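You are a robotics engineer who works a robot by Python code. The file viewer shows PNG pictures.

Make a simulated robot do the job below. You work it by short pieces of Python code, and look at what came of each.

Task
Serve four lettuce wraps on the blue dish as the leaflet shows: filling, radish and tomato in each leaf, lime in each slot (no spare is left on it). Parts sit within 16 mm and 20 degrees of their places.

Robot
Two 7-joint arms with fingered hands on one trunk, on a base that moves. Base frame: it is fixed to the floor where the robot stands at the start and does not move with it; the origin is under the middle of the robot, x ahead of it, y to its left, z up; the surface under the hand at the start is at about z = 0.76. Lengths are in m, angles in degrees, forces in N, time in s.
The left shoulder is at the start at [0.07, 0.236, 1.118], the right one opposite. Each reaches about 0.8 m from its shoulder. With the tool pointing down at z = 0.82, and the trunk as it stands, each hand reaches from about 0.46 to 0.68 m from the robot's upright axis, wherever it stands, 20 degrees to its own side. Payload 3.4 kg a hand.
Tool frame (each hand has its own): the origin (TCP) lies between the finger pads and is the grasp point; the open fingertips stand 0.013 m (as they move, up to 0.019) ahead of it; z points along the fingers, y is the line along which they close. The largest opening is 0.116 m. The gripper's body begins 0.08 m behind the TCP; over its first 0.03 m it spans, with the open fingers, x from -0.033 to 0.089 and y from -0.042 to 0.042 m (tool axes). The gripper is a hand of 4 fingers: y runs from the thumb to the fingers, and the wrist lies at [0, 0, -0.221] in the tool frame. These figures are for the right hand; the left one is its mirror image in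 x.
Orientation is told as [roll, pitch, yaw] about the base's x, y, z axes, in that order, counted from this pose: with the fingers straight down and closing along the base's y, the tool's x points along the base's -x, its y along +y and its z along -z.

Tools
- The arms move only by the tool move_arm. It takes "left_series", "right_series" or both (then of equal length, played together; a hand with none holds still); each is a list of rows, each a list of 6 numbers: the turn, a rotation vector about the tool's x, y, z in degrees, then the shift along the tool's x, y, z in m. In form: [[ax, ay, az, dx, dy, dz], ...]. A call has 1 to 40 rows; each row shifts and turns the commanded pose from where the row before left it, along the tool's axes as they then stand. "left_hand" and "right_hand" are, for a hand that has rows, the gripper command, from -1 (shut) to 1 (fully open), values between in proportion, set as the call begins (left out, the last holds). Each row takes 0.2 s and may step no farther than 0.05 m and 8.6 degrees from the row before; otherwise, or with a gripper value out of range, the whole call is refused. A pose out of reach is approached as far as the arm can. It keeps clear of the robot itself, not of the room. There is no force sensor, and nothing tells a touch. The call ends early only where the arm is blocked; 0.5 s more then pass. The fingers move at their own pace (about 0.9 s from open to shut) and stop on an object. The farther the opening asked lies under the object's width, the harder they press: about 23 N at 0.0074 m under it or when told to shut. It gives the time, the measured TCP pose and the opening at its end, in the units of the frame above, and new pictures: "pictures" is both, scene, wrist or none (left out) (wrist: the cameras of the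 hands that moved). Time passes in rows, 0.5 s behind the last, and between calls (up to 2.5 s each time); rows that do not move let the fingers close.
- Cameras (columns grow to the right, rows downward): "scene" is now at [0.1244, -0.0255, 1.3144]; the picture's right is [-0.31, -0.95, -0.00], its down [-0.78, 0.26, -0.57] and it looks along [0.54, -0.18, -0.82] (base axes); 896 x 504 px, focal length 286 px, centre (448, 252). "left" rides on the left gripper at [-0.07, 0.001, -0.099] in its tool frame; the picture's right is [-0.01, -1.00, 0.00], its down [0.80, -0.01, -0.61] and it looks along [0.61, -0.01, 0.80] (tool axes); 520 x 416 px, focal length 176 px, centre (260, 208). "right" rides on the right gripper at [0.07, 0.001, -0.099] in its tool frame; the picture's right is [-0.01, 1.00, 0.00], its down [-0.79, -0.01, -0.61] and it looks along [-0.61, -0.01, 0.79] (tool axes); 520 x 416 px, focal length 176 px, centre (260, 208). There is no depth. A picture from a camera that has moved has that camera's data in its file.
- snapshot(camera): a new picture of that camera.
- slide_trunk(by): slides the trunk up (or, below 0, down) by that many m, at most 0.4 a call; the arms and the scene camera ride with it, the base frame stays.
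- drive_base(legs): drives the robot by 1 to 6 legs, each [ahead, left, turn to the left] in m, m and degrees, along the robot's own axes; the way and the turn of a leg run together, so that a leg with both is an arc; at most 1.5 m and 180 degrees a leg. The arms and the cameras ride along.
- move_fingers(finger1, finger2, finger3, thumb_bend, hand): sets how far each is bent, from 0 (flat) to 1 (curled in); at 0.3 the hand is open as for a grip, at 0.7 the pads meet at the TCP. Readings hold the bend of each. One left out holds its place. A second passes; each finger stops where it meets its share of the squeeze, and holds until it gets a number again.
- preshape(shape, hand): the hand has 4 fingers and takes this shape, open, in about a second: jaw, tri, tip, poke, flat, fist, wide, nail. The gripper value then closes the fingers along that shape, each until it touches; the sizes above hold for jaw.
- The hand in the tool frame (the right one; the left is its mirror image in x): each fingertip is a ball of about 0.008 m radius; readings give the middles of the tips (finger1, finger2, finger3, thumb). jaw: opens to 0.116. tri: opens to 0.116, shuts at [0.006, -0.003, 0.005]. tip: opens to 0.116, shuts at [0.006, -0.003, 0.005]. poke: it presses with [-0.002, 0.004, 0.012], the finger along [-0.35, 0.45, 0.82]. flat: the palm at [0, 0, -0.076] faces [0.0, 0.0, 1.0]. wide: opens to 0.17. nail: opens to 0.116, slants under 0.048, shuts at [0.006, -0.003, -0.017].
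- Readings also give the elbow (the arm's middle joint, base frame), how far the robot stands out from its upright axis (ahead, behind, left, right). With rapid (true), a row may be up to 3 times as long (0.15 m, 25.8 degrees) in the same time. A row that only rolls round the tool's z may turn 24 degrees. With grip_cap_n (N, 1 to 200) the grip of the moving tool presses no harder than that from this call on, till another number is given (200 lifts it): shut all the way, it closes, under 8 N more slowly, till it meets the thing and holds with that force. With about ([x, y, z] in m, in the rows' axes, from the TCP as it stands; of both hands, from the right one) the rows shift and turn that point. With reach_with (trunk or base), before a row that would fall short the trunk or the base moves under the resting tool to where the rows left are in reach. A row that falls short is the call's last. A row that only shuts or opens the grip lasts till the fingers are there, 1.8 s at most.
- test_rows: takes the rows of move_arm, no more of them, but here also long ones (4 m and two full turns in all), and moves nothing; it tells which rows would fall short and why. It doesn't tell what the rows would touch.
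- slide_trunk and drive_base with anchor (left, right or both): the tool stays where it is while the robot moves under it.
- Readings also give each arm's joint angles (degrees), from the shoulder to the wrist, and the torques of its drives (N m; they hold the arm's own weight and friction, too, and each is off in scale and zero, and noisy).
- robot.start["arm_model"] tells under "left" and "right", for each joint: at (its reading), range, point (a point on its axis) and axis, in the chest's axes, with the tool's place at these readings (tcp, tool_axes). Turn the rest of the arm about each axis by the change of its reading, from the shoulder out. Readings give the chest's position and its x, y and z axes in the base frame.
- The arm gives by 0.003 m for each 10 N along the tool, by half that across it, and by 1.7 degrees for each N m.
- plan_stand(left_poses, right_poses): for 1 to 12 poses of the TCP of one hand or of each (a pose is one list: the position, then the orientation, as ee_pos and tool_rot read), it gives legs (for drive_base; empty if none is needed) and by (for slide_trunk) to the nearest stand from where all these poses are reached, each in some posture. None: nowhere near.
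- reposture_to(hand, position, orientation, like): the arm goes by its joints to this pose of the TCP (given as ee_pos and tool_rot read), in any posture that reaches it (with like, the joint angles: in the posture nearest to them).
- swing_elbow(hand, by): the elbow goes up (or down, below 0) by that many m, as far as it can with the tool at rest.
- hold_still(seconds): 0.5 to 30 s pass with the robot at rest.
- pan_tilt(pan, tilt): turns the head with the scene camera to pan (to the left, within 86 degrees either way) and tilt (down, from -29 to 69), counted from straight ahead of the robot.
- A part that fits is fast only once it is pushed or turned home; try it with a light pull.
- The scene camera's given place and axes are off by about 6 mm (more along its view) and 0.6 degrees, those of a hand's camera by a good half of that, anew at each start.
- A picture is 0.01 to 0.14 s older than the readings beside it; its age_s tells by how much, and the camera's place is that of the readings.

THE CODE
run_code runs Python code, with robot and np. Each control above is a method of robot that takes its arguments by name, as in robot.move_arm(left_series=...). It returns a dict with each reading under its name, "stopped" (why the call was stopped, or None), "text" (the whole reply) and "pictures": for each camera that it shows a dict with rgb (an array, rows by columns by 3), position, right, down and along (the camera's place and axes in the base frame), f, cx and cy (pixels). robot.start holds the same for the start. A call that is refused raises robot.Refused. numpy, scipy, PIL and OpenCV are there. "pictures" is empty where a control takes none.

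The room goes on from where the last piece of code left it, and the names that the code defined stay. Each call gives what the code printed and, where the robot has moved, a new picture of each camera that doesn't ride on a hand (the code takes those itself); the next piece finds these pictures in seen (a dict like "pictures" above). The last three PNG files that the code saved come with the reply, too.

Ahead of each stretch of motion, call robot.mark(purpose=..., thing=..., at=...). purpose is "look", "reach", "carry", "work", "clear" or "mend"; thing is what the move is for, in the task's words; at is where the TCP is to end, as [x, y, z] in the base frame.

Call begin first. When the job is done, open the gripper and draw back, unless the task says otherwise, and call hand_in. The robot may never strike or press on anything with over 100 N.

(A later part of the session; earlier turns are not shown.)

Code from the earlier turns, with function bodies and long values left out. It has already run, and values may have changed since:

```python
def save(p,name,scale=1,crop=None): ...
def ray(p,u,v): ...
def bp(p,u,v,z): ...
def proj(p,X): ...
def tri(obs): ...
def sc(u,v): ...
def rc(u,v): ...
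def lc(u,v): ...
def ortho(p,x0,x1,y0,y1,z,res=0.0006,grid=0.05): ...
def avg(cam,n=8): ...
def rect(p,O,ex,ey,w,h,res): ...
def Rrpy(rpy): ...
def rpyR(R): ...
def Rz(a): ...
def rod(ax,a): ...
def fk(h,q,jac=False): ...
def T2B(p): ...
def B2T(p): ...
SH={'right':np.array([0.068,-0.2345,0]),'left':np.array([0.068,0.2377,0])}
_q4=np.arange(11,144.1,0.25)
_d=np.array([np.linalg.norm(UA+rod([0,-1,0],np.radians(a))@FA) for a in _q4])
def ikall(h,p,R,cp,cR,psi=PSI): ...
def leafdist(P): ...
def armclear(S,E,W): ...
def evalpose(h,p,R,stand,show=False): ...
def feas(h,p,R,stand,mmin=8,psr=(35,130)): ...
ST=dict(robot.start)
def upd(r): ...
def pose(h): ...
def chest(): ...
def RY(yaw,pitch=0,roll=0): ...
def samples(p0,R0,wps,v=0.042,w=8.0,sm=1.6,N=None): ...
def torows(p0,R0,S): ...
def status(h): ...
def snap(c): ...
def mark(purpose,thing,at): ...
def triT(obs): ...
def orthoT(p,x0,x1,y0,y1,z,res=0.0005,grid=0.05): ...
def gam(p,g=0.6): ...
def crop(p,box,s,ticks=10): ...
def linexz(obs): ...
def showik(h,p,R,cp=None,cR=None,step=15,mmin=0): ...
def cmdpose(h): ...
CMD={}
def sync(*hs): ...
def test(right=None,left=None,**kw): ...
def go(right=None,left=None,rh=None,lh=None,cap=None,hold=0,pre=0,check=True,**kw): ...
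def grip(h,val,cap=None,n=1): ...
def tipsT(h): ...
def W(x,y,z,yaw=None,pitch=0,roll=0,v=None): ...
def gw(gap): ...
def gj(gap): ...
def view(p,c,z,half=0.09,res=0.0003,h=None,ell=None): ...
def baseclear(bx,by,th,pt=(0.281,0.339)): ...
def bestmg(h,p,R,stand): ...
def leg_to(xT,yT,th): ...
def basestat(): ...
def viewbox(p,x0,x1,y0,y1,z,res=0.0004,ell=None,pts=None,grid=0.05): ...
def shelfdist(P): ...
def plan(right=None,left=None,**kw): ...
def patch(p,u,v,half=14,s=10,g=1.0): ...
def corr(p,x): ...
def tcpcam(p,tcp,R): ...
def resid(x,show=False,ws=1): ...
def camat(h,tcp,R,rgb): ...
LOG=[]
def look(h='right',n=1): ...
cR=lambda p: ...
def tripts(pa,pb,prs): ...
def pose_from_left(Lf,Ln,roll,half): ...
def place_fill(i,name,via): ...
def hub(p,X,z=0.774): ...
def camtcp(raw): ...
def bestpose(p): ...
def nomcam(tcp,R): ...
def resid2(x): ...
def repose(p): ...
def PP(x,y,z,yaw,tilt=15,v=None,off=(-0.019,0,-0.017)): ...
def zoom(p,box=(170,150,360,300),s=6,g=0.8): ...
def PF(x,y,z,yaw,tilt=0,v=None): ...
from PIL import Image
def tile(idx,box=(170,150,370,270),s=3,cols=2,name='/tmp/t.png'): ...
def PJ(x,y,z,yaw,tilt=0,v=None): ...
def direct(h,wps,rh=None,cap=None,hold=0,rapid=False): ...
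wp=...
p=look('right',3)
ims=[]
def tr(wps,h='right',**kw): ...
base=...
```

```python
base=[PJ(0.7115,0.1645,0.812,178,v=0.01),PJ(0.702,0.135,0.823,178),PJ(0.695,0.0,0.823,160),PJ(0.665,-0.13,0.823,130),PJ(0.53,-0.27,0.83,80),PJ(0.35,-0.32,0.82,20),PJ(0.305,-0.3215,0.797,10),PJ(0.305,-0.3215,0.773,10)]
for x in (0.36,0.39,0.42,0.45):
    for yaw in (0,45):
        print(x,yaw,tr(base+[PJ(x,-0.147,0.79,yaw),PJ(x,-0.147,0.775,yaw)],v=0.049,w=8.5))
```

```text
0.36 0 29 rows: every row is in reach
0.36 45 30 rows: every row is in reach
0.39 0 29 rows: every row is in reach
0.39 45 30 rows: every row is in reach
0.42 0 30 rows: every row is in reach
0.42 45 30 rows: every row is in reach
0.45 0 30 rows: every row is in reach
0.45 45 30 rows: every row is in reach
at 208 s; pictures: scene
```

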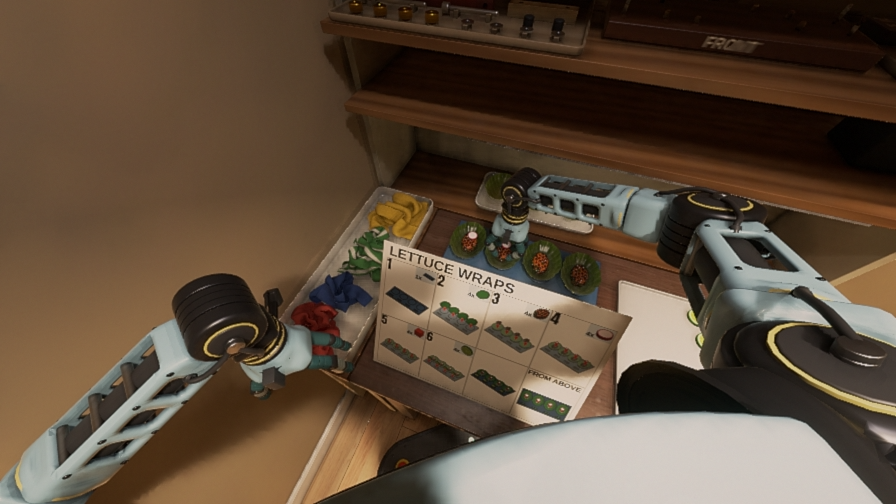

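```python
mark('clear','radish slice',PJ(0.7125,0.1645,0.812,178)[0])
direct('right',[PJ(0.713,0.1645,0.7995,178),PJ(0.713,0.1645,0.8005,178),PJ(0.7125,0.1645,0.808,178)],rh=gj(0.036))
p=look('right',2); save(gam(p,0.7),'/tmp/a.png',2)
mark('reach','radish slice',PJ(0.305,-0.3215,0.7735,5)[0])
wp=[PJ(0.710,0.160,0.818,178,v=0.02),PJ(0.702,0.125,0.823,174),PJ(0.695,0.0,0.823,150),PJ(0.66,-0.13,0.823,120),PJ(0.53,-0.26,0.83,72),PJ(0.35,-0.318,0.82,14),PJ(0.306,-0.3215,0.797,5,v=0.02)]
go(right=wp,w=8.4)
p=look('right',3); save(p,'/tmp/r.png',2)
Image.fromarray(viewbox(p,0.265,0.425,-0.36,-0.12,0.7712,res=0.0002,grid=0.02).astype(np.uint8)).save('/tmp/v.png')
```

```text
R T=[0.6943, 0.1665, 0.814] rpyT=[0.0, 0.0, 177.9] gap=0.0369 q=[61, 50, -83, 77, -105, 70, -21] psi=91 elbowT=[0.556, -0.088, 1.148] clear=0.151 chestT=[0.103, 0.098, 1.238] t=209.1
   err mm [0.8 1.3 1. ] tips [[0.0194, 0.0261, 0.005], [-0.0196, 0.026, 0.005], [-0.0192, -0.0258, 0.0052], [0.0194, -0.0264, 0.0037]]
cam place - cmd, mm [ 0.8 -1.5 -0.4]
R T=[0.326, -0.3205, 0.8035] rpyT=[0.0, 0.1, 5.1] gap=0.0350 q=[62, 146, -147, 118, -104, 16, 92] psi=160 elbowT=[0.246, -0.303, 1.32] clear=0.273 chestT=[0.102, 0.097, 1.239] t=214.9
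   err mm [ 1.  -0.6  1.5]
cam place - cmd, mm [-0.2 -2.6  0.5]
at 215 s; pictures: scene, a.png, r.png, v.png
```

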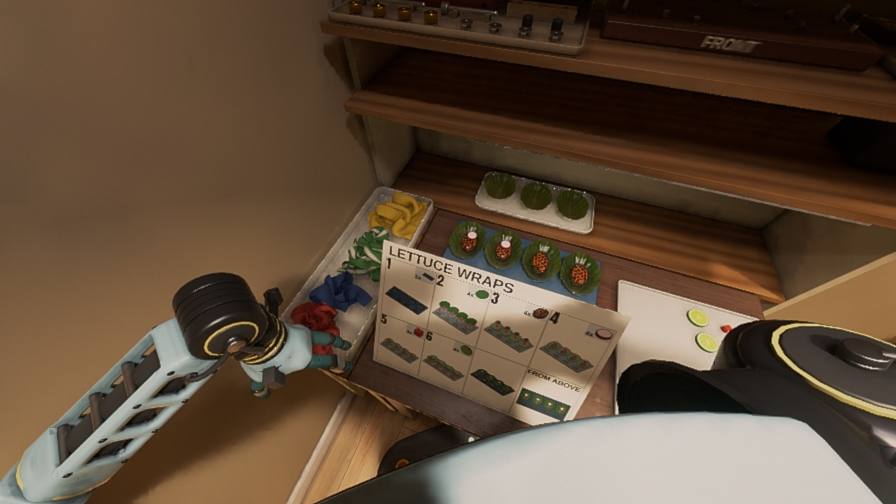

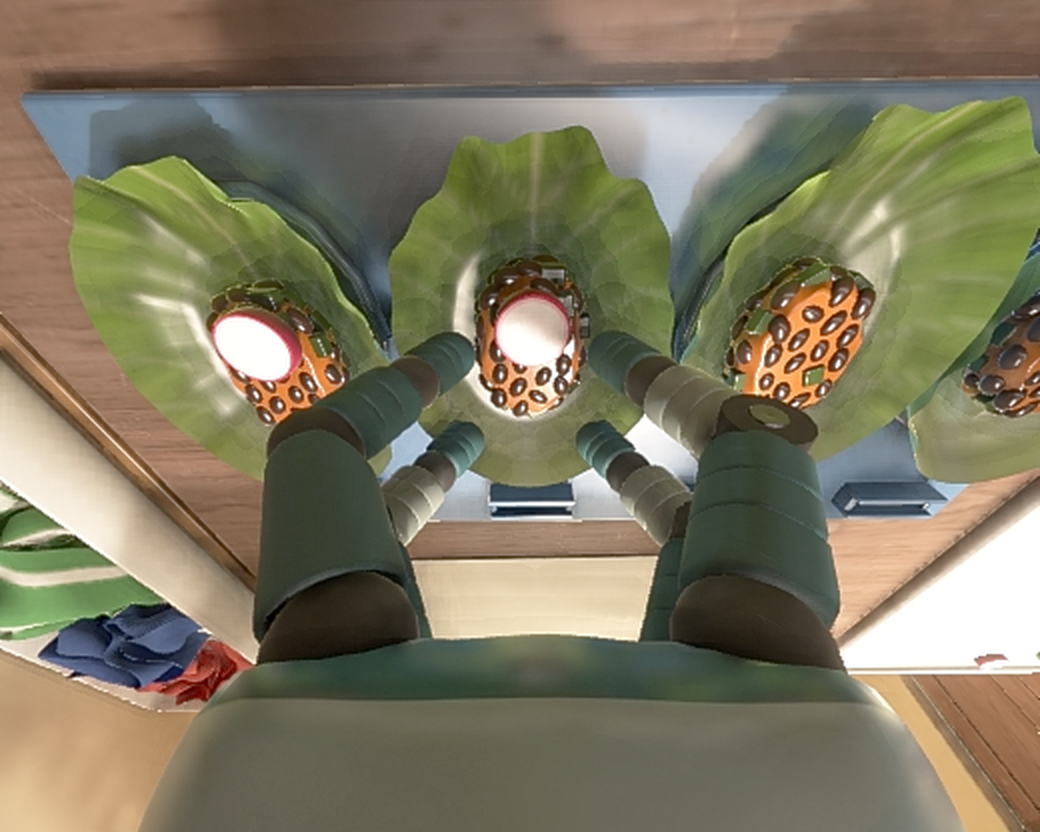

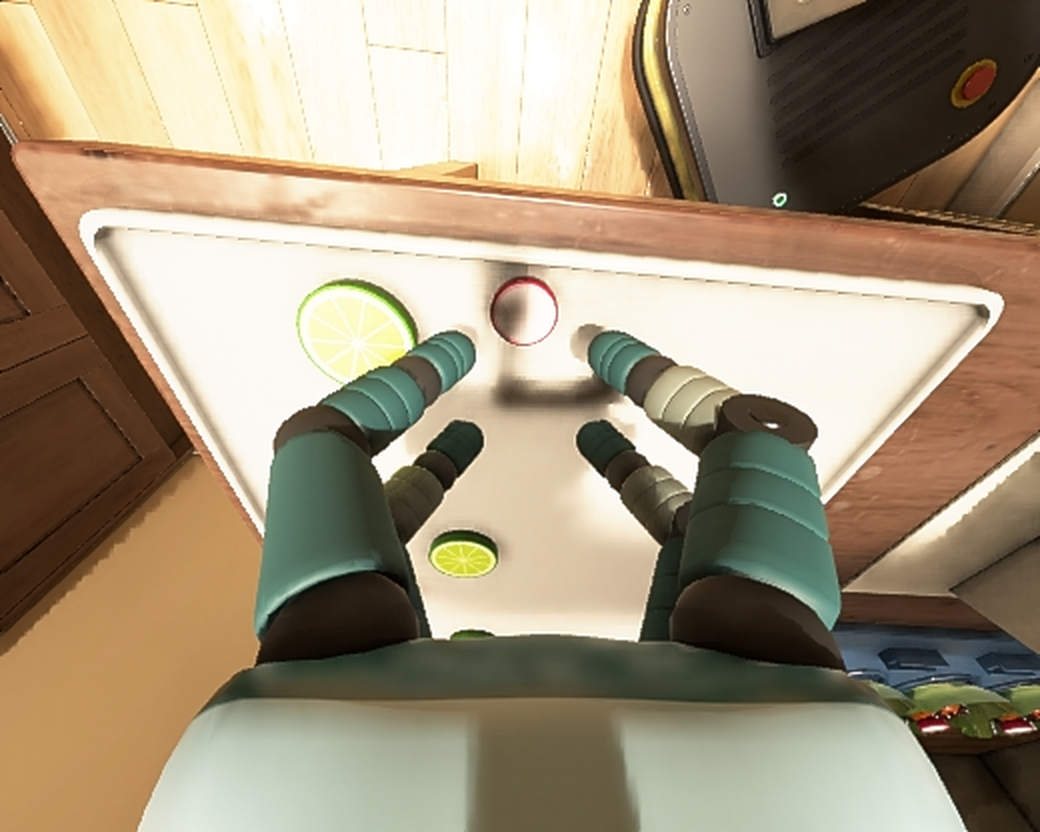

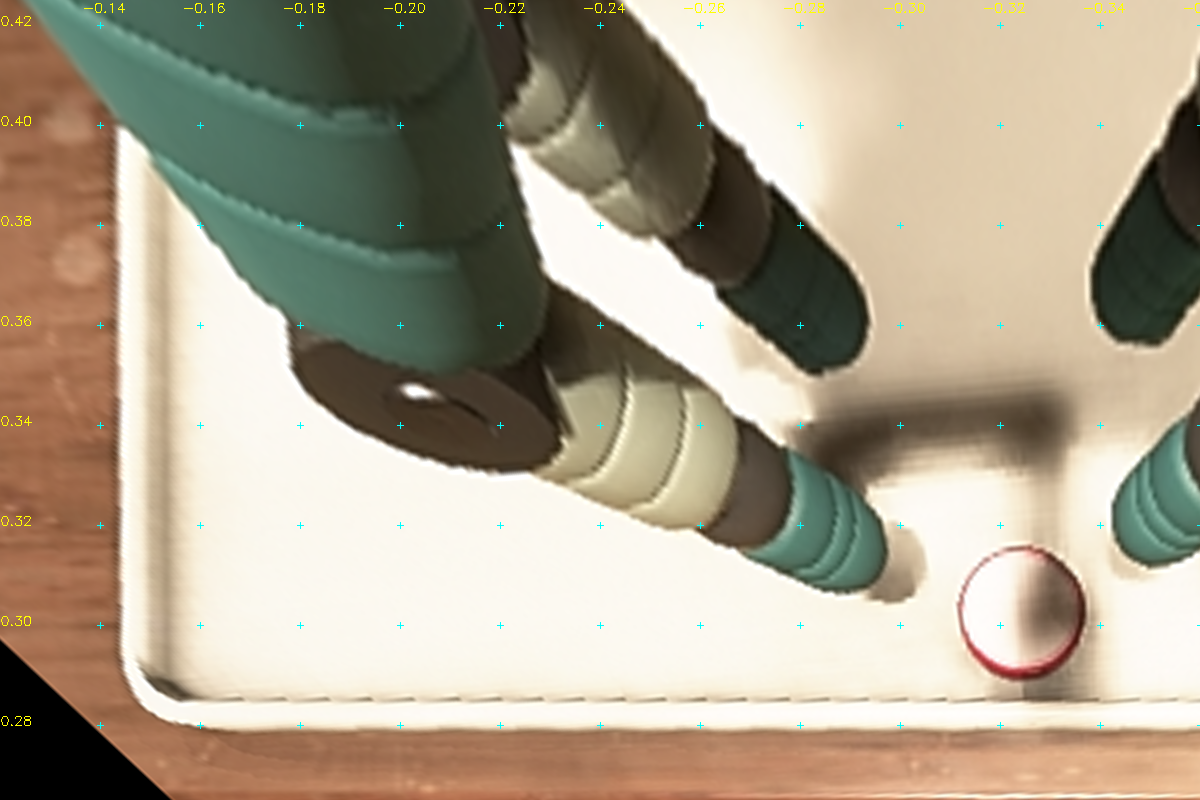

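```python
x,y=0.3035,-0.324
go(right=[PJ(x,y,0.785,5,v=0.009),PJ(x,y,0.7745,5,v=0.006)])
p=look('right')
direct('right',[PJ(x,y,0.773,5)],rh=gj(0.016),cap=1.5,hold=3)
p=look('right',3)
tile([len(LOG)-2,len(LOG)-1],box=(205,130,325,240),s=5)
def jpath(wps,h='right',q0=None,cp=None,cR=None,show=True):
    if cp is None: cp,cR=chest()
    q=np.array(ST[h+'_joint angles'] if q0 is None else q0);out=[]
    for w in wps:
        r=ikall(h,w[0],w[1],cp,cR,np.arange(-40,220,2.))
        if r is None: out.append(None);print('far');continue
        Q,mg,E,PS=r;c=np.linalg.norm(Q-q,axis=1)+1000*np.maximum(0,-mg-1)
        i=c.argmin();out.append((Q[i],np.abs(Q[i]-q).max(),PS[i],mg[i]));q=Q[i]
        if show: print(q.round().astype(int).tolist(),'step %.0f psi %.0f mg %.0f'%out[-1][1:],'elbowT',B2T(E[i]).round(3))
    return out
print('left');jpath([PJ(*(np.array([x,y])+t*np.array([0.075,0.176])),0.789,5-3*t) for t in (0.25,0.5,0.75,1)])
print('right');jpath([PJ(*(np.array([x,y])+t*np.array([0.03,-0.147])),0.789,5-3*t) for t in (0.33,0.67,1)]);
```

```text
Traceback (most recent call last):
  File "code97", line 2, in <module>
    go(right=[PJ(x,y,0.785,5,v=0.009),PJ(x,y,0.7745,5,v=0.006)])
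    ~~^^^^^^^^^^^^^^^^^^^^^^^^^^^^^^^^^^^^^^^^^^^^^^^^^^^^^^^^^^
  File "code19", line 17, in go
    if 'every row is in reach' not in t: raise RuntimeError(t)
                                         ^^^^^^^^^^^^^^^^^^^^^
RuntimeError: right hand would fall short: row 2, 3, 4 (row 2: joint 2, 3 at its end (1 is at the shoulder); short by 0.009 m and 0.0 degrees; another posture of the arm reaches the last pose; with reach_with the robot looks for a place from which the rows are in reach)
right fingertips at the last pose, as now bent (base frame): [[0.261, -0.334, 0.775], [0.299, -0.335, 0.775], [0.297, -0.387, 0.775], [0.259, -0.386, 0.775]]
at 215 s; pictures: scene
```

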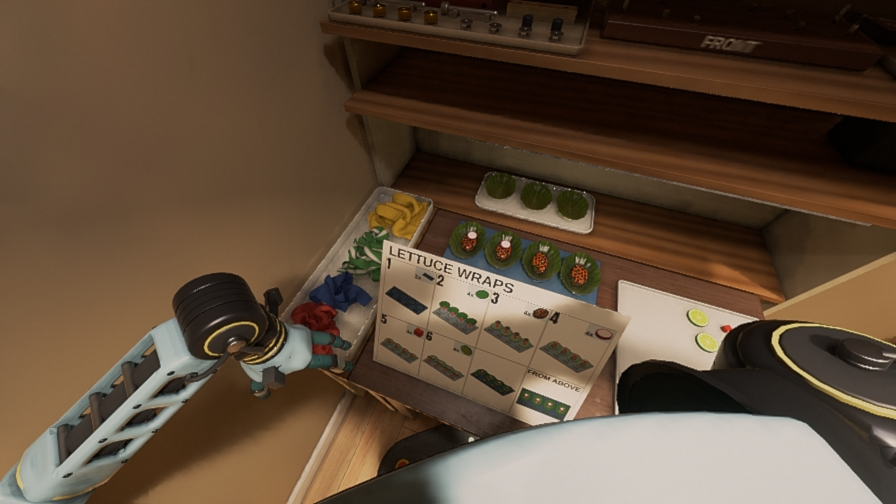

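```python
def jpath(wps,h='right',q0=None,cp=None,cR=None,show=True):
    if cp is None: cp,cR=chest()
    q=np.array(ST[h+'_joint angles'] if q0 is None else q0);out=[]
    for w in wps:
        r=ikall(h,w[0],w[1],cp,cR,np.arange(-40,220,2.))
        if r is None: out.append(None);print('far');continue
        Q,mg,E,PS=r;c=np.linalg.norm(Q-q,axis=1)+1000*np.maximum(0,-mg-1)
        i=c.argmin();out.append((Q[i],np.abs(Q[i]-q).max(),PS[i],mg[i]));q=Q[i]
        if show: print(q.round().astype(int).tolist(),'step %.0f psi %.0f mg %.0f'%out[-1][1:],'elbowT',B2T(E[i]).round(3))
    return out
def scan(w,dz=0,h='right',ps=np.arange(20,200,15.),cp=None,cR=None):
    if cp is None: cp,cR=chest()
    cp=cp+[0,0,dz]
    r=ikall(h,w[0],w[1],cp,cR,ps)
    if r is None: print('  far');return
    Q,mg,E,PS=r;S=cp+cR@SH[h];Wr=w[0]-0.221*w[1][:,2]
    for i in np.where(mg>-3)[0]: print('  psi',PS[i],Q[i].round().astype(int).tolist(),'mg %.0f'%mg[i],'cl %.3f'%armclear(S,E[i],Wr),'elb',B2T(E[i]).round(2))
for dz in (0,-0.09):
    print('dz',dz,'rad1');scan(PJ(0.3035,-0.324,0.773,5),dz)
print('place2');scan(PJ(0.712,0.062,0.80,178),-0.09)
print('rad4');scan(PJ(0.688,-0.452,0.773,90),-0.09)
status('left')
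```

```text
dz 0 rad1
  psi 20.0 [-10, -17, 111, 113, 15, -100, -165] mg 6 cl 0.179 elb [ 0.22 -0.04  0.97]
  psi 35.0 [-23, -21, 99, 113, 26, -95, -153] mg 2 cl 0.221 elb [ 0.17 -0.06  1.  ]
  psi 50.0 [-37, -21, 87, 113, 36, -89, -143] mg 2 cl 0.256 elb [ 0.13 -0.09  1.03]
  psi 65.0 [-50, -19, 75, 113, 44, -82, -134] mg 4 cl 0.273 elb [ 0.1  -0.12  1.06]
  psi 80.0 [-63, -15, 63, 113, 51, -73, -126] mg 3 cl 0.273 elb [ 0.09 -0.16  1.1 ]
  psi 20.0 [-10, -17, 111, 113, -165, 100, 15] mg -1 cl 0.179 elb [ 0.22 -0.04  0.97]
  psi 35.0 [-23, -21, 99, 113, -154, 95, 27] mg 2 cl 0.221 elb [ 0.17 -0.06  1.  ]
  psi 50.0 [-37, -21, 87, 113, -144, 89, 37] mg 2 cl 0.256 elb [ 0.13 -0.09  1.03]
  psi 65.0 [-50, -19, 75, 113, -136, 82, 46] mg 4 cl 0.273 elb [ 0.1  -0.12  1.06]
  psi 80.0 [-63, -15, 63, 113, -129, 73, 54] mg 3 cl 0.273 elb [ 0.09 -0.16  1.1 ]
dz -0.09 rad1
  psi 20.0 [-13, -14, 114, 125, 20, -117, -162] mg -2 cl 0.146 elb [ 0.22 -0.06  0.89]
  psi 35.0 [-27, -18, 104, 125, 33, -111, -149] mg 4 cl 0.203 elb [ 0.16 -0.08  0.91]
  psi 50.0 [-41, -21, 94, 125, 44, -103, -139] mg 2 cl 0.209 elb [ 0.12 -0.1   0.95]
  psi 65.0 [-56, -20, 83, 125, 53, -94, -130] mg 3 cl 0.209 elb [ 0.09 -0.13  1.  ]
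  psi 20.0 [-13, -14, 114, 125, -160, 117, 18] mg -2 cl 0.146 elb [ 0.22 -0.06  0.89]
  psi 35.0 [-27, -18, 104, 125, -147, 111, 31] mg 4 cl 0.203 elb [ 0.16 -0.08  0.91]
  psi 50.0 [-41, -21, 94, 125, -136, 103, 41] mg 2 cl 0.209 elb [ 0.12 -0.1   0.95]
  psi 65.0 [-56, -20, 83, 125, -127, 94, 50] mg 3 cl 0.209 elb [ 0.09 -0.13  1.  ]
  psi 170.0 [42, 147, -138, 125, 113, -9, -118] mg -0 cl 0.209 elb [ 0.28 -0.27  1.3 ]
  psi 185.0 [30, 137, -136, 125, -132, -6, 133] mg 10 cl 0.209 elb [ 0.34 -0.27  1.3 ]
  psi 170.0 [42, 147, -138, 125, -67, 9, 62] mg -0 cl 0.209 elb [ 0.28 -0.27  1.3 ]
  psi 185.0 [30, 137, -136, 125, 48, 6, -47] mg 10 cl 0.209 elb [ 0.34 -0.27  1.3 ]
place2
  psi 20.0 [15, 23, 11, 97, 21, -116, 123] mg -1 cl 0.008 elb [ 0.44 -0.07  0.92]
  psi 35.0 [14, 35, 2, 97, 36, -111, 133] mg 4 cl 0.046 elb [ 0.46 -0.12  0.94]
  psi 50.0 [15, 47, -8, 97, 49, -104, 141] mg 11 cl 0.076 elb [ 0.48 -0.15  0.97]
  psi 65.0 [19, 58, -21, 97, 61, -95, 148] mg 20 cl 0.098 elb [ 0.5  -0.17  1.01]
  psi 80.0 [33, 68, -42, 97, 71, -85, 152] mg 20 cl 0.116 elb [ 0.52 -0.19  1.06]
  psi 95.0 [66, 74, -83, 97, 81, -75, 155] mg 17 cl 0.133 elb [ 0.53 -0.18  1.11]
  psi 110.0 [104, 71, -129, 97, 91, -64, 155] mg 17 cl 0.150 elb [ 0.55 -0.17  1.16]
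  psi 20.0 [15, 23, 11, 97, -159, 116, -57] mg -1 cl 0.008 elb [ 0.44 -0.07  0.92]
  psi 35.0 [14, 35, 2, 97, -144, 111, -47] mg 4 cl 0.046 elb [ 0.46 -0.12  0.94]
  psi 50.0 [15, 47, -8, 97, -131, 104, -39] mg 11 cl 0.076 elb [ 0.48 -0.15  0.97]
  psi 65.0 [19, 58, -21, 97, -119, 95, -32] mg 20 cl 0.098 elb [ 0.5  -0.17  1.01]
  psi 80.0 [33, 68, -42, 97, -109, 85, -28] mg 30 cl 0.116 elb [ 0.52 -0.19  1.06]
  psi 95.0 [66, 74, -83, 97, -99, 75, -25] mg 40 cl 0.133 elb [ 0.53 -0.18  1.11]
  psi 110.0 [104, 71, -129, 97, -89, 64, -25] mg 18 cl 0.150 elb [ 0.55 -0.17  1.16]
  psi 125.0 [-58, 119, 26, 97, 103, -54, 154] mg 8 cl 0.164 elb [ 0.55 -0.14  1.2 ]
  psi 140.0 [-52, 130, 11, 97, 116, -43, 149] mg 14 cl 0.176 elb [ 0.55 -0.11  1.24]
  psi 155.0 [-50, 142, 0, 97, 135, -35, 139] mg 5 cl 0.185 elb [ 0.55 -0.06  1.26]
  psi 125.0 [-58, 119, 26, 97, -77, 54, -26] mg 8 cl 0.164 elb [ 0.55 -0.14  1.2 ]
  psi 140.0 [-52, 130, 11, 97, -64, 43, -31] mg 14 cl 0.176 elb [ 0.55 -0.11  1.24]
  psi 155.0 [-50, 142, 0, 97, -45, 35, -41] mg 5 cl 0.185 elb [ 0.55 -0.06  1.26]
rad4
  psi 20.0 [-1, 58, 69, 34, 19, -90, 140] mg 25 cl 0.141 elb [ 0.46 -0.23  1.03]
  psi 35.0 [-9, 60, 61, 34, 34, -88, 144] mg 27 cl 0.149 elb [ 0.45 -0.24  1.03]
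  psi 50.0 [-18, 62, 54, 34, 48, -85, 147] mg 25 cl 0.157 elb [ 0.45 -0.25  1.04]
  psi 65.0 [-26, 65, 47, 34, 62, -82, 149] mg 23 cl 0.163 elb [ 0.44 -0.26  1.05]
  psi 80.0 [-34, 69, 41, 34, 76, -78, 151] mg 21 cl 0.168 elb [ 0.44 -0.27  1.07]
  psi 95.0 [-42, 72, 34, 34, 91, -74, 151] mg 21 cl 0.171 elb [ 0.44 -0.27  1.08]
  psi 110.0 [-51, 76, 29, 34, 105, -70, 151] mg 15 cl 0.173 elb [ 0.45 -0.27  1.1 ]
  psi 125.0 [-62, 81, 24, 34, 120, -66, 149] mg 4 cl 0.174 elb [ 0.46 -0.27  1.11]
  psi 20.0 [-1, 58, 69, 34, -161, 90, -40] mg 3 cl 0.141 elb [ 0.46 -0.23  1.03]
  psi 35.0 [-9, 60, 61, 34, -146, 88, -36] mg 18 cl 0.149 elb [ 0.45 -0.24  1.03]
  psi 50.0 [-18, 62, 54, 34, -132, 85, -33] mg 30 cl 0.157 elb [ 0.45 -0.25  1.04]
  psi 65.0 [-26, 65, 47, 34, -118, 82, -31] mg 32 cl 0.163 elb [ 0.44 -0.26  1.05]
  psi 80.0 [-34, 69, 41, 34, -104, 78, -29] mg 32 cl 0.168 elb [ 0.44 -0.27  1.07]
  psi 95.0 [-42, 72, 34, 34, -89, 74, -29] mg 24 cl 0.171 elb [ 0.44 -0.27  1.08]
  psi 110.0 [-51, 76, 29, 34, -75, 70, -29] mg 15 cl 0.173 elb [ 0.45 -0.27  1.1 ]
  psi 125.0 [-62, 81, 24, 34, -60, 66, -31] mg 4 cl 0.174 elb [ 0.46 -0.27  1.11]
  psi 35.0 [171, 120, -119, 34, 34, -88, 144] mg -1 cl 0.149 elb [ 0.45 -0.24  1.03]
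  psi 50.0 [162, 118, -126, 34, 48, -85, 147] mg 8 cl 0.157 elb [ 0.45 -0.25  1.04]
  psi 65.0 [154, 115, -133, 34, 62, -82, 149] mg 14 cl 0.163 elb [ 0.44 -0.26  1.05]
  psi 80.0 [146, 111, -139, 34, 76, -78, 151] mg 8 cl 0.168 elb [ 0.44 -0.27  1.07]
  psi 95.0 [138, 108, -146, 34, 91, -74, 151] mg 1 cl 0.171 elb [ 0.44 -0.27  1.08]
  psi 155.0 [45, 92, -111, 34, 152, -60, 143] mg 12 cl 0.172 elb [ 0.48 -0.25  1.13]
  psi 35.0 [171, 120, -119, 34, -146, 88, -36] mg -1 cl 0.149 elb [ 0.45 -0.24  1.03]
  psi 50.0 [162, 118, -126, 34, -132, 85, -33] mg 8 cl 0.157 elb [ 0.45 -0.25  1.04]
  psi 65.0 [154, 115, -133, 34, -118, 82, -31] mg 14 cl 0.163 elb [ 0.44 -0.26  1.05]
  psi 80.0 [146, 111, -139, 34, -104, 78, -29] mg 8 cl 0.168 elb [ 0.44 -0.27  1.07]
  psi 95.0 [138, 108, -146, 34, -89, 74, -29] mg 1 cl 0.171 elb [ 0.44 -0.27  1.08]
  psi 155.0 [45, 92, -111, 34, -28, 60, -37] mg 32 cl 0.172 elb [ 0.48 -0.25  1.13]
  psi 170.0 [-52, 94, -28, 34, -11, 59, -42] mg 14 cl 0.169 elb [ 0.49 -0.25  1.13]
L T=[0.2447, 0.4121, 0.9303] rpyT=[0.2, -0.0, 38.5] gap=0.1159 q=[24, 45, -44, 137, -127, 112, -24] psi=51 elbowT=[-0.023, 0.527, 1.054] clear=0.259 chestT=[0.102, 0.097, 1.239] t=214.9
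at 215 s; pictures: none, as the robot has not moved
```

```python
def trunk(by,anchor=None):
    z0=chest()[0][2]
    r=upd(robot.slide_trunk(by=by,**({'anchor':anchor} if anchor else {})))
    for h in list(CMD):
        if anchor not in (h,'both'): CMD[h]=(CMD[h][0]+[0,0,by],CMD[h][1])
    print('trunk moved %.4f'%(chest()[0][2]-z0),r['stopped'])
    for h in CMD: status(h);print('   err mm',(1000*B2T(pose(h)[0]-CMD[h][0])).round(1))
    return r
trunk(-0.021)
p=look('right',3)
Image.fromarray(view(p,(0.3035,-0.324),0.7712,half=0.04,res=0.0001,ell=[(0.3035,-0.324,0.0125,0.0125,0)]).astype(np.uint8)).save('/tmp/v.png')
x,y=0.3035,-0.324
print(tr([PJ(x,y,0.773,5)]))
print('left');jpath([PJ(*(np.array([x,y])+t*np.array([0.075,0.176])),0.789,5-3*t) for t in (0.25,0.5,0.75,1)])
print('right');jpath([PJ(*(np.array([x,y])+t*np.array([0.03,-0.147])),0.789,5-3*t) for t in (0.33,0.67,1)]);
```

```text
trunk moved -0.0214 None
R T=[0.3243, -0.3199, 0.7841] rpyT=[0.0, 0.1, 5.1] gap=0.0350 q=[63, 147, -147, 118, -104, 16, 91] psi=159 elbowT=[0.241, -0.299, 1.298] clear=0.256 chestT=[0.102, 0.094, 1.217] t=216.0
   err mm [-0.7 -0.   3.1]
cam place - cmd, mm [-0.4 -2.3  1.8]
2 rows: right hand would fall short: row 2 (row 2: joint 2, 3 at its end (1 is at the shoulder); short by 0.004 m and 0.0 degrees; another posture of the arm reaches the last pose; with reach_with the robot looks for a place from which the rows are in reach)
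left
[61, 147, -143, 127, -122, 21, 113] step 22 psi 156 mg 0 elbowT [ 0.245 -0.301  1.303]
[67, 148, -143, 133, -132, 31, 124] step 11 psi 146 mg -1 elbowT [ 0.234 -0.305  1.284]
[74, 147, -144, 138, -137, 42, 132] step 11 psi 134 mg -0 elbowT [ 0.232 -0.31   1.254]
[83, 143, -146, 142, -142, 52, 141] step 10 psi 120 mg 1 elbowT [ 0.246 -0.316  1.219]
right
[62, 147, -144, 109, -74, 19, 62] step 30 psi 158 mg 0 elbowT [ 0.244 -0.303  1.299]
[68, 147, -142, 96, -63, 28, 49] step 13 psi 152 mg 0 elbowT [ 0.238 -0.307  1.278]
[75, 146, -141, 82, -58, 37, 41] step 14 psi 146 mg 1 elbowT [ 0.239 -0.312  1.25 ]
at 216 s; pictures: scene, v.png
```

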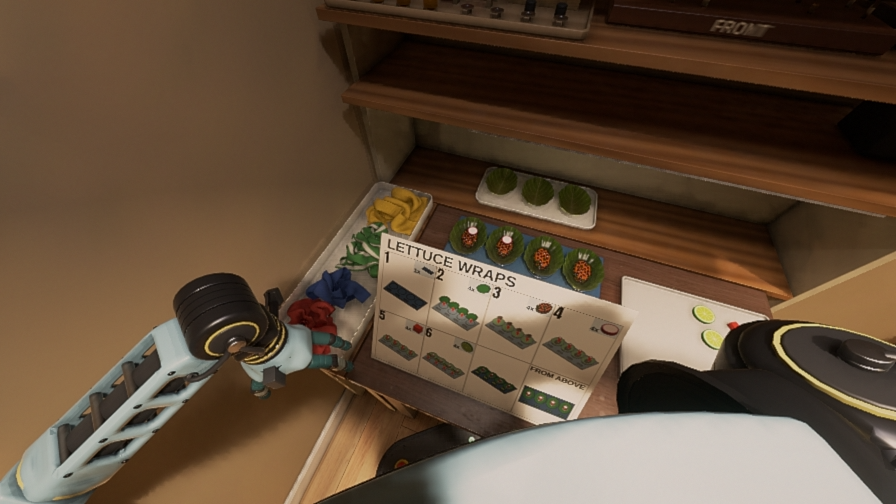

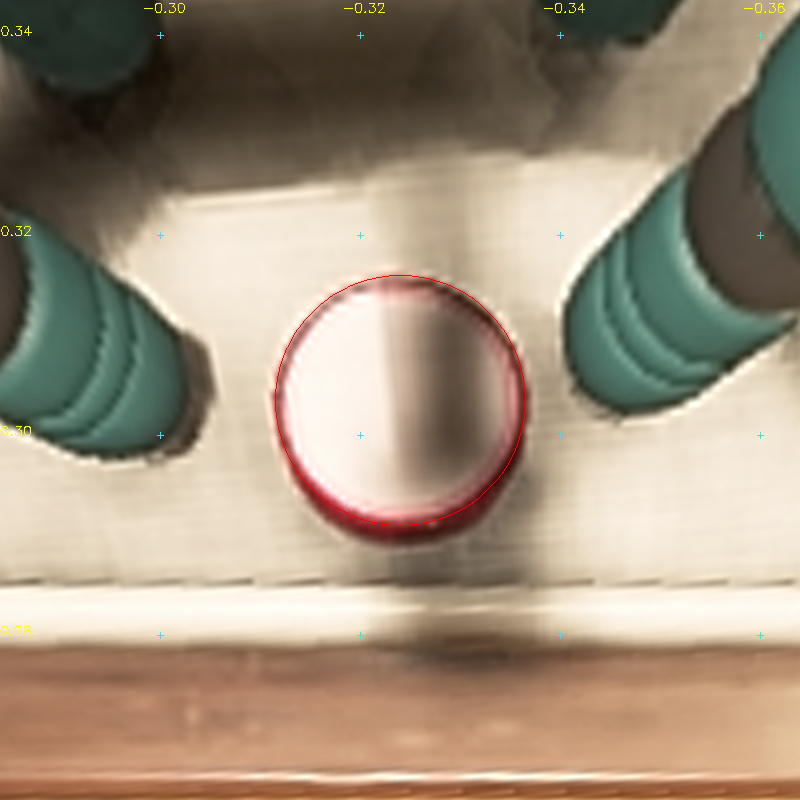

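```python
cp0,cR0=chest()
def band(w,dz,ps=np.arange(100,220,1.),cp=None,cR=None,h='right'):
    if cp is None: cp,cR=cp0,cR0
    r=ikall(h,w[0],w[1],cp+[0,0,dz],cR,ps)
    if r is None: return 'far'
    Q,mg,E,PS=r;ok=(mg>0)&(Q[:,1]>90)&(Q[:,5]>0)&(Q[:,2]<-60)
    if not ok.any(): return 'none'
    i=np.where(ok)[0];j=i[mg[i].argmax()]
    return '%d..%d best mg %.0f %s'%(PS[ok].min(),PS[ok].max(),mg[j],Q[j].round().astype(int).tolist())
for dz in (0,-0.015,-0.03,-0.045,-0.065):
    print(dz)
    for n,w in (('pick',PJ(0.3035,-0.324,0.773,5)),('Lmid',PJ(0.34,-0.24,0.789,3)),('Lrim',PJ(0.39,-0.148,0.775,2)),('Rmid',PJ(0.32,-0.40,0.789,3)),('Rrim',PJ(0.34,-0.471,0.775,2))):
        print('   ',n,band(w,dz))
```

```text
0
    pick 191..219 best mg 27 [-1, 105, -119, 117, 106, 30, -83]
    Lmid 149..219 best mg 11 [18, 117, -120, 133, 153, 19, -132]
    Lrim 123..165 best mg 6 [70, 125, -141, 138, -145, 41, 161]
    Rmid 155..219 best mg 21 [2, 105, -126, 102, 81, 34, -54]
    Rrim 141..156 best mg 4 [78, 143, -143, 80, -57, 35, 41]
-0.015
    pick 162..219 best mg 25 [1, 109, -121, 119, 103, 29, -83]
    Lmid 151..219 best mg 9 [50, 138, -137, 135, -141, 20, 145]
    Lrim 112..166 best mg 3 [81, 139, -144, 141, -139, 51, 143]
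    Rmid 157..219 best mg 23 [-1, 108, -124, 104, 79, 35, -53]
    Rrim 143..163 best mg 5 [72, 142, -142, 82, -51, 34, 38]
-0.03
    pick 164..219 best mg 23 [4, 113, -124, 121, 100, 27, -82]
    Lmid 154..219 best mg 7 [46, 140, -133, 137, -139, 19, 144]
    Lrim 113..167 best mg 1 [84, 146, -142, 143, -137, 56, 136]
    Rmid 159..219 best mg 24 [-4, 110, -123, 106, 78, 35, -52]
    Rrim 145..219 best mg 6 [67, 141, -141, 84, -45, 33, 35]
-0.045
    pick 166..219 best mg 21 [6, 117, -126, 123, 96, 25, -80]
    Lmid 158..219 best mg 5 [41, 142, -130, 139, -136, 17, 141]
    Lrim far
    Rmid 162..219 best mg 25 [-6, 113, -122, 108, 76, 36, -51]
    Rrim 147..219 best mg 8 [11, 105, -139, 86, 62, 41, -33]
-0.065
    pick 170..219 best mg 19 [11, 124, -128, 125, 88, 21, -76]
    Lmid 164..219 best mg 2 [35, 145, -126, 142, -131, 14, 138]
    Lrim far
    Rmid 166..219 best mg 26 [-8, 116, -121, 110, 73, 38, -50]
    Rrim 150..219 best mg 12 [6, 108, -135, 89, 61, 43, -32]
at 216 s; pictures: none, as the robot has not moved
```

```python
trunk(-0.03,'right')
p=look('right',3)
x,y=0.3033,-0.324
Image.fromarray(view(p,(0.3035,-0.324),0.7712,half=0.04,res=0.0001,ell=[(0.3035,-0.324,0.0125,0.0125,0)]).astype(np.uint8)).save('/tmp/v.png')
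print(tr([PJ(x,y,0.771,5)]))
print(tr([PJ(x,y,0.771,5),PJ(x,y,0.787,5),PJ(0.34,-0.471,0.789,2),PJ(0.34,-0.471,0.773,2)]))
```

```text
trunk moved -0.0279 None
R T=[0.3251, -0.3202, 0.7829] rpyT=[0.0, 0.1, 4.7] gap=0.0350 q=[54, 147, -142, 122, -96, 14, 87] psi=164 elbowT=[0.256, -0.293, 1.301] clear=0.236 chestT=[0.101, 0.096, 1.189] t=217.4
   err mm [ 0.2 -0.3  1.9]
cam place - cmd, mm [-0.4  0.3  1.3]
2 rows: every row is in reach
7 rows: every row is in reach
at 217 s; pictures: scene, v.png
```

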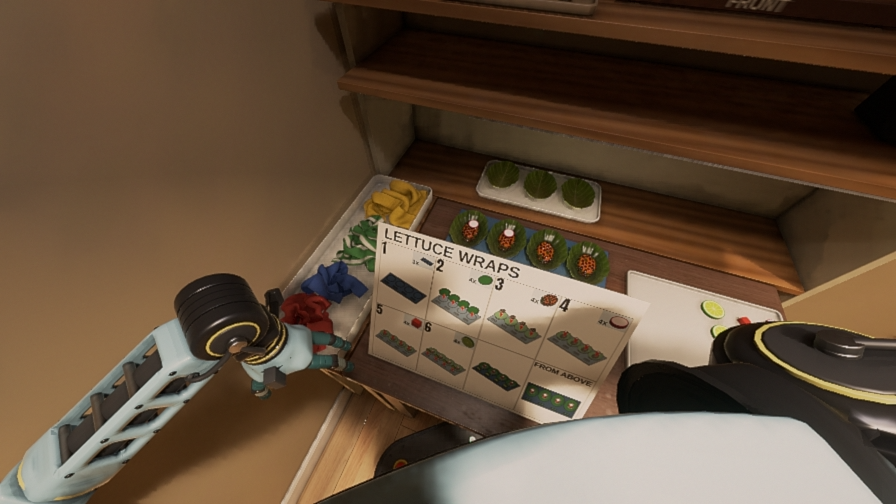

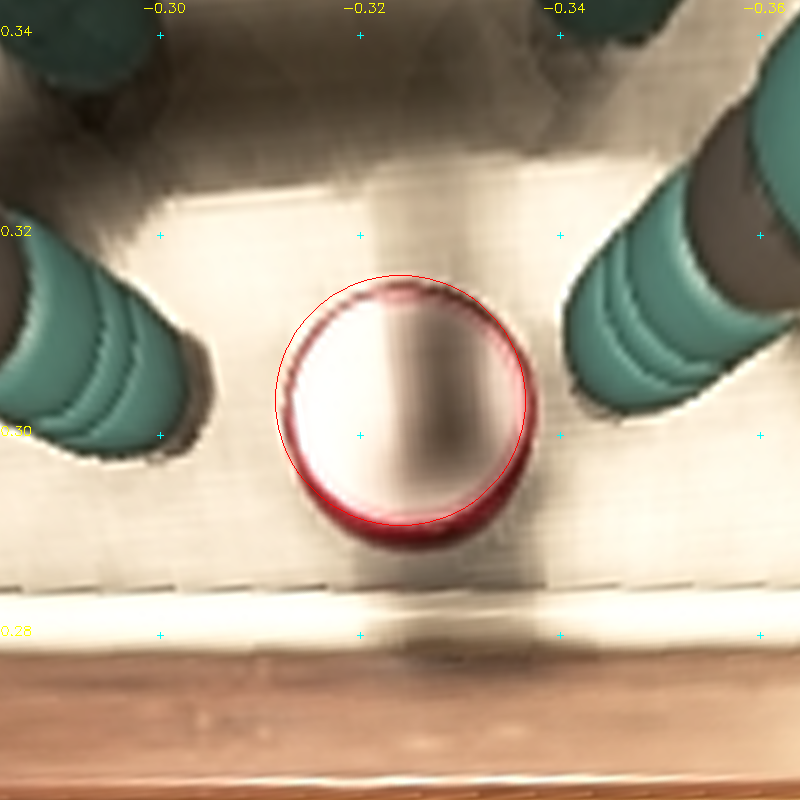

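```python
x,y=0.3038,-0.325
direct('right',[PJ(x,y,0.7725,5)])
p=look('right',3)
tile([60,len(LOG)-1],box=(205,130,325,240),s=5)
```

```text
R T=[0.3212, -0.323, 0.7798] rpyT=[0.0, 0.1, 4.7] gap=0.0350 q=[53, 145, -143, 121, -93, 12, 85] psi=168 elbowT=[0.269, -0.294, 1.302] clear=0.235 chestT=[0.101, 0.096, 1.188] t=218.0
   err mm [-1.5  0.3  2.3] tips [[0.0194, 0.0261, 0.005], [-0.0196, 0.026, 0.005], [-0.0192, -0.0258, 0.0052], [0.0175, -0.0256, 0.0062]]
cam place - cmd, mm [-0.3 -1.3  2.8]
at 218 s; pictures: scene, t.png
```

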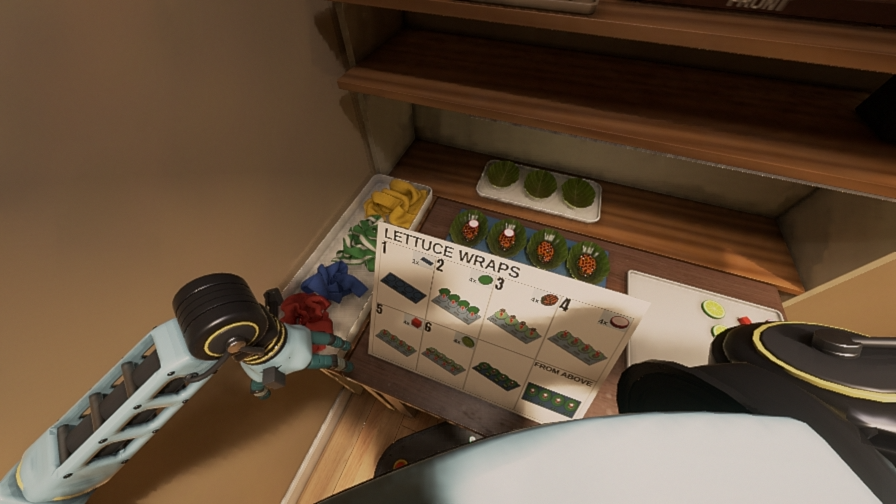

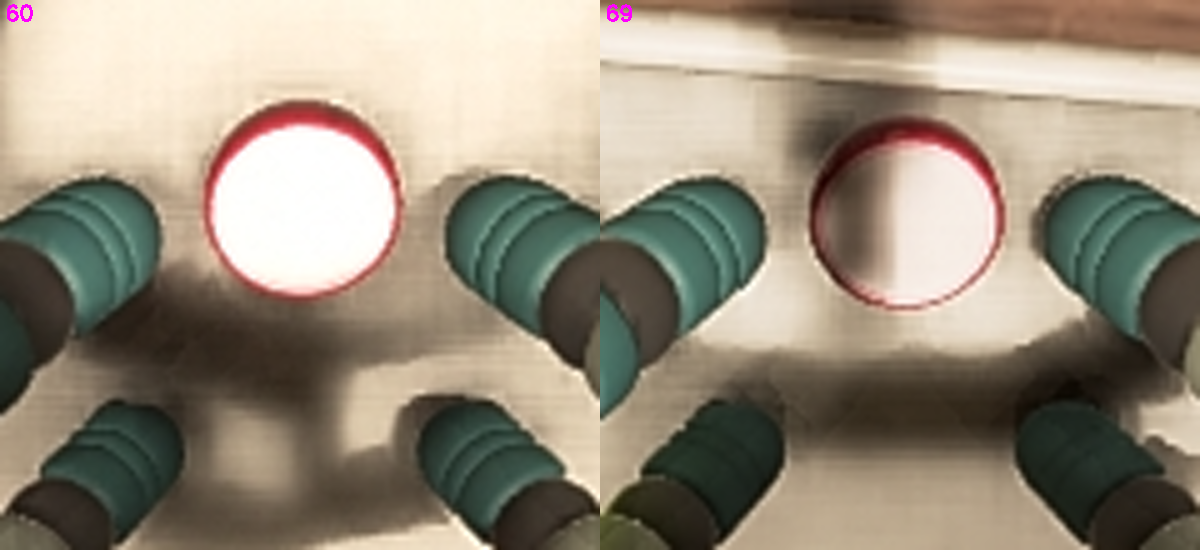

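```python
CMD['right']=(CMD['right'][0]+[0,0,0.002],CMD['right'][1])
direct('right',[PJ(x,y,0.773,5)],rh=gj(0.016),cap=1.5,hold=3)
p=look('right',3)
tile([61,len(LOG)-1],box=(205,130,325,240),s=5)
save(p,'/tmp/r.png',2)
Image.fromarray(viewbox(p,0.27,0.40,-0.49,-0.30,0.774,res=0.0002,grid=0.02).astype(np.uint8)).save('/tmp/v.png')
```

```text
R T=[0.3211, -0.3235, 0.7796] rpyT=[-0.1, 0.3, 4.8] gap=0.0231 q=[51, 143, -143, 121, -92, 10, 86] psi=170 elbowT=[0.277, -0.296, 1.302] clear=0.236 chestT=[0.1, 0.096, 1.188] t=219.2
   err mm [-1.6 -0.2  1.6] tips [[0.0188, 0.019, 0.0051], [-0.0184, 0.0185, 0.0039], [-0.0189, -0.0171, 0.0034], [0.018, -0.0202, 0.0051]]
cam place - cmd, mm [-0.3 -1.7  1.9]
at 219 s; pictures: scene, t.png, r.png, v.png
```

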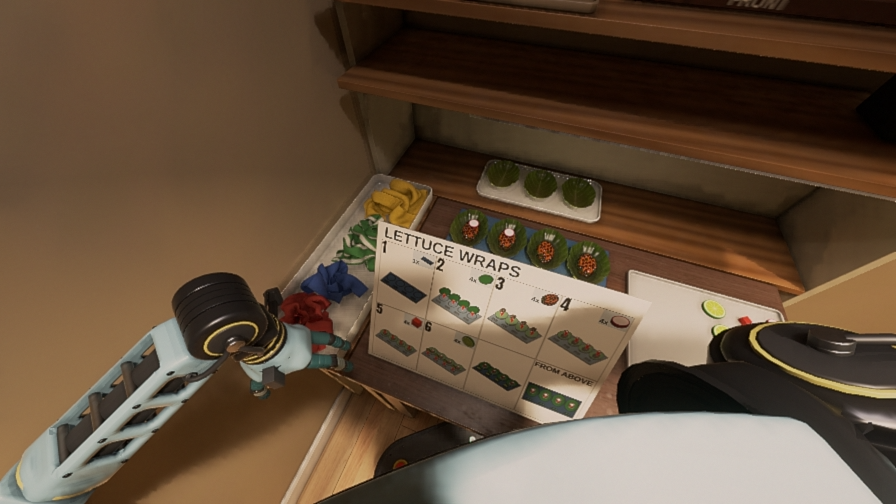

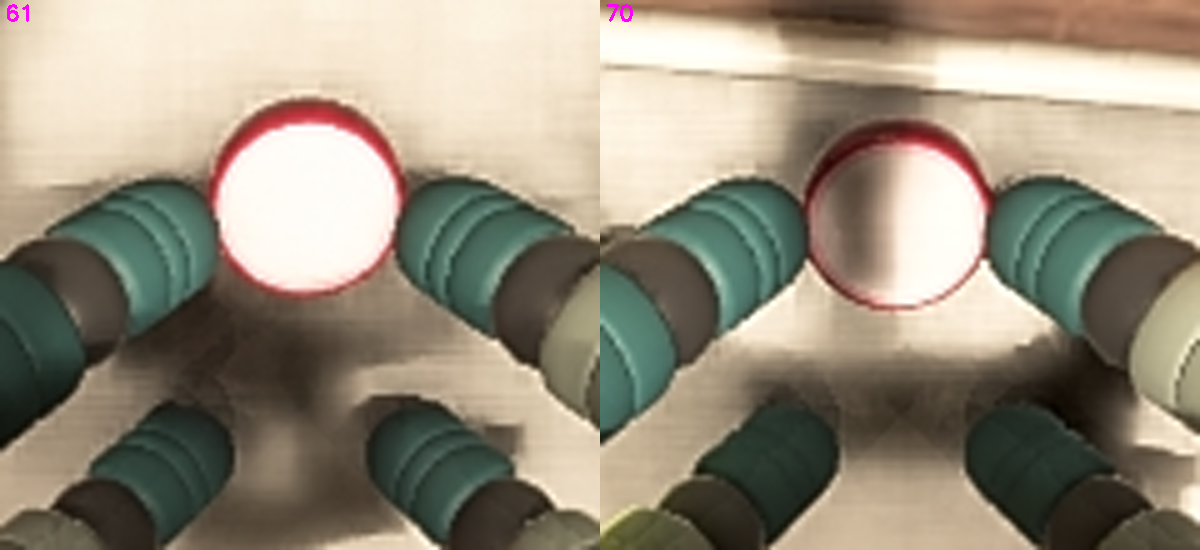

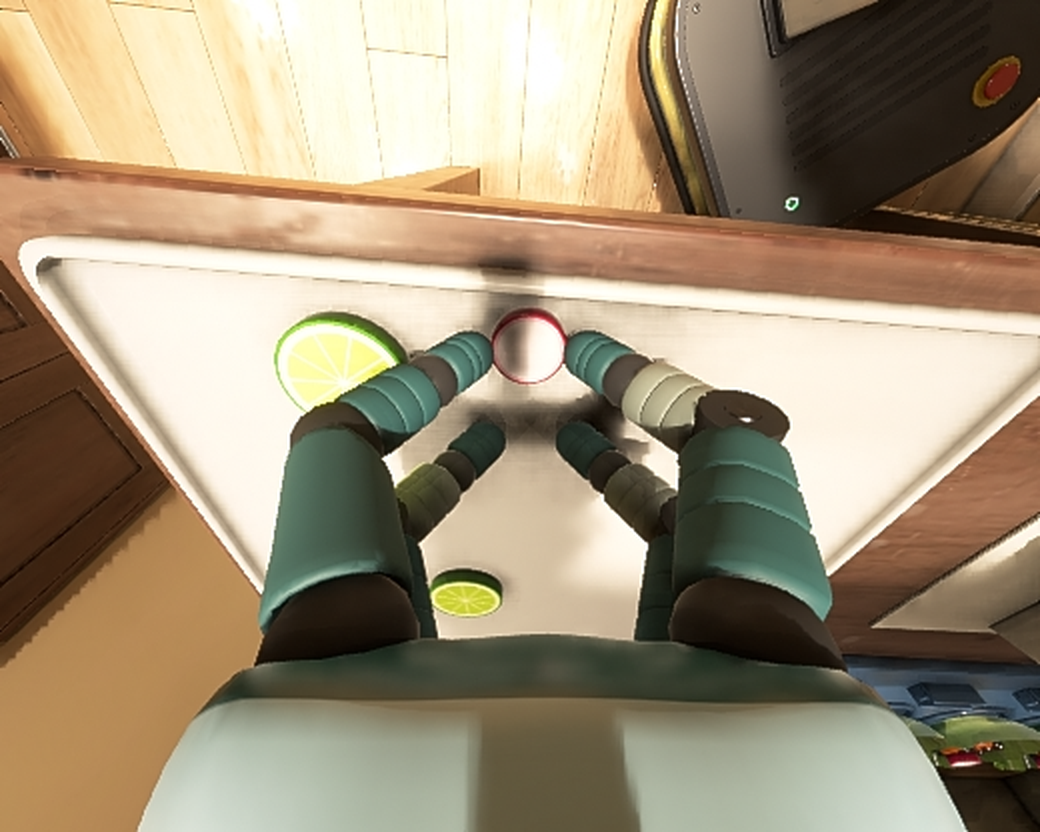

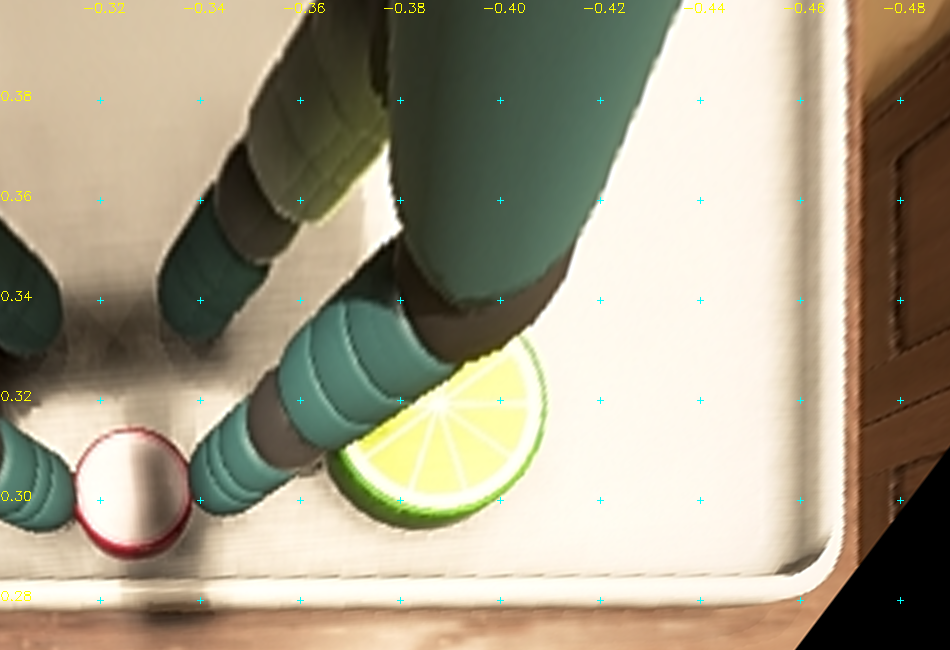

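```python
wp=[PJ(0.305,-0.328,0.7855,5),PJ(0.314,-0.375,0.791,4),PJ(0.323,-0.422,0.791,3),PJ(0.331,-0.466,0.789,2),PJ(0.332,-0.470,0.783,2),PJ(0.332,-0.470,0.778,2),PJ(0.332,-0.470,0.7755,2)]
mark('carry','radish slice (seat it in the pinch on the tray rim)',wp[-1][0])
direct('right',wp,hold=1)
p=look('right',3); save(p,'/tmp/r.png',2)
tile([len(LOG)-2,len(LOG)-1,56,62],box=(205,130,325,240),s=5)
```

```text
R T=[0.3507, -0.4694, 0.7838] rpyT=[0.0, 0.2, 1.8] gap=0.0213 q=[64, 140, -143, 85, -39, 32, 31] psi=159 elbowT=[0.271, -0.307, 1.254] clear=0.235 chestT=[0.101, 0.096, 1.188] t=220.9
   err mm [-0.3 -0.1  3.3] tips [[0.0187, 0.0187, 0.0054], [-0.0184, 0.0185, 0.0039], [-0.0189, -0.0171, 0.0034], [0.018, -0.0189, 0.0046]]
cam place - cmd, mm [0.3 0.  3.1]
at 221 s; pictures: scene, r.png, t.png
```

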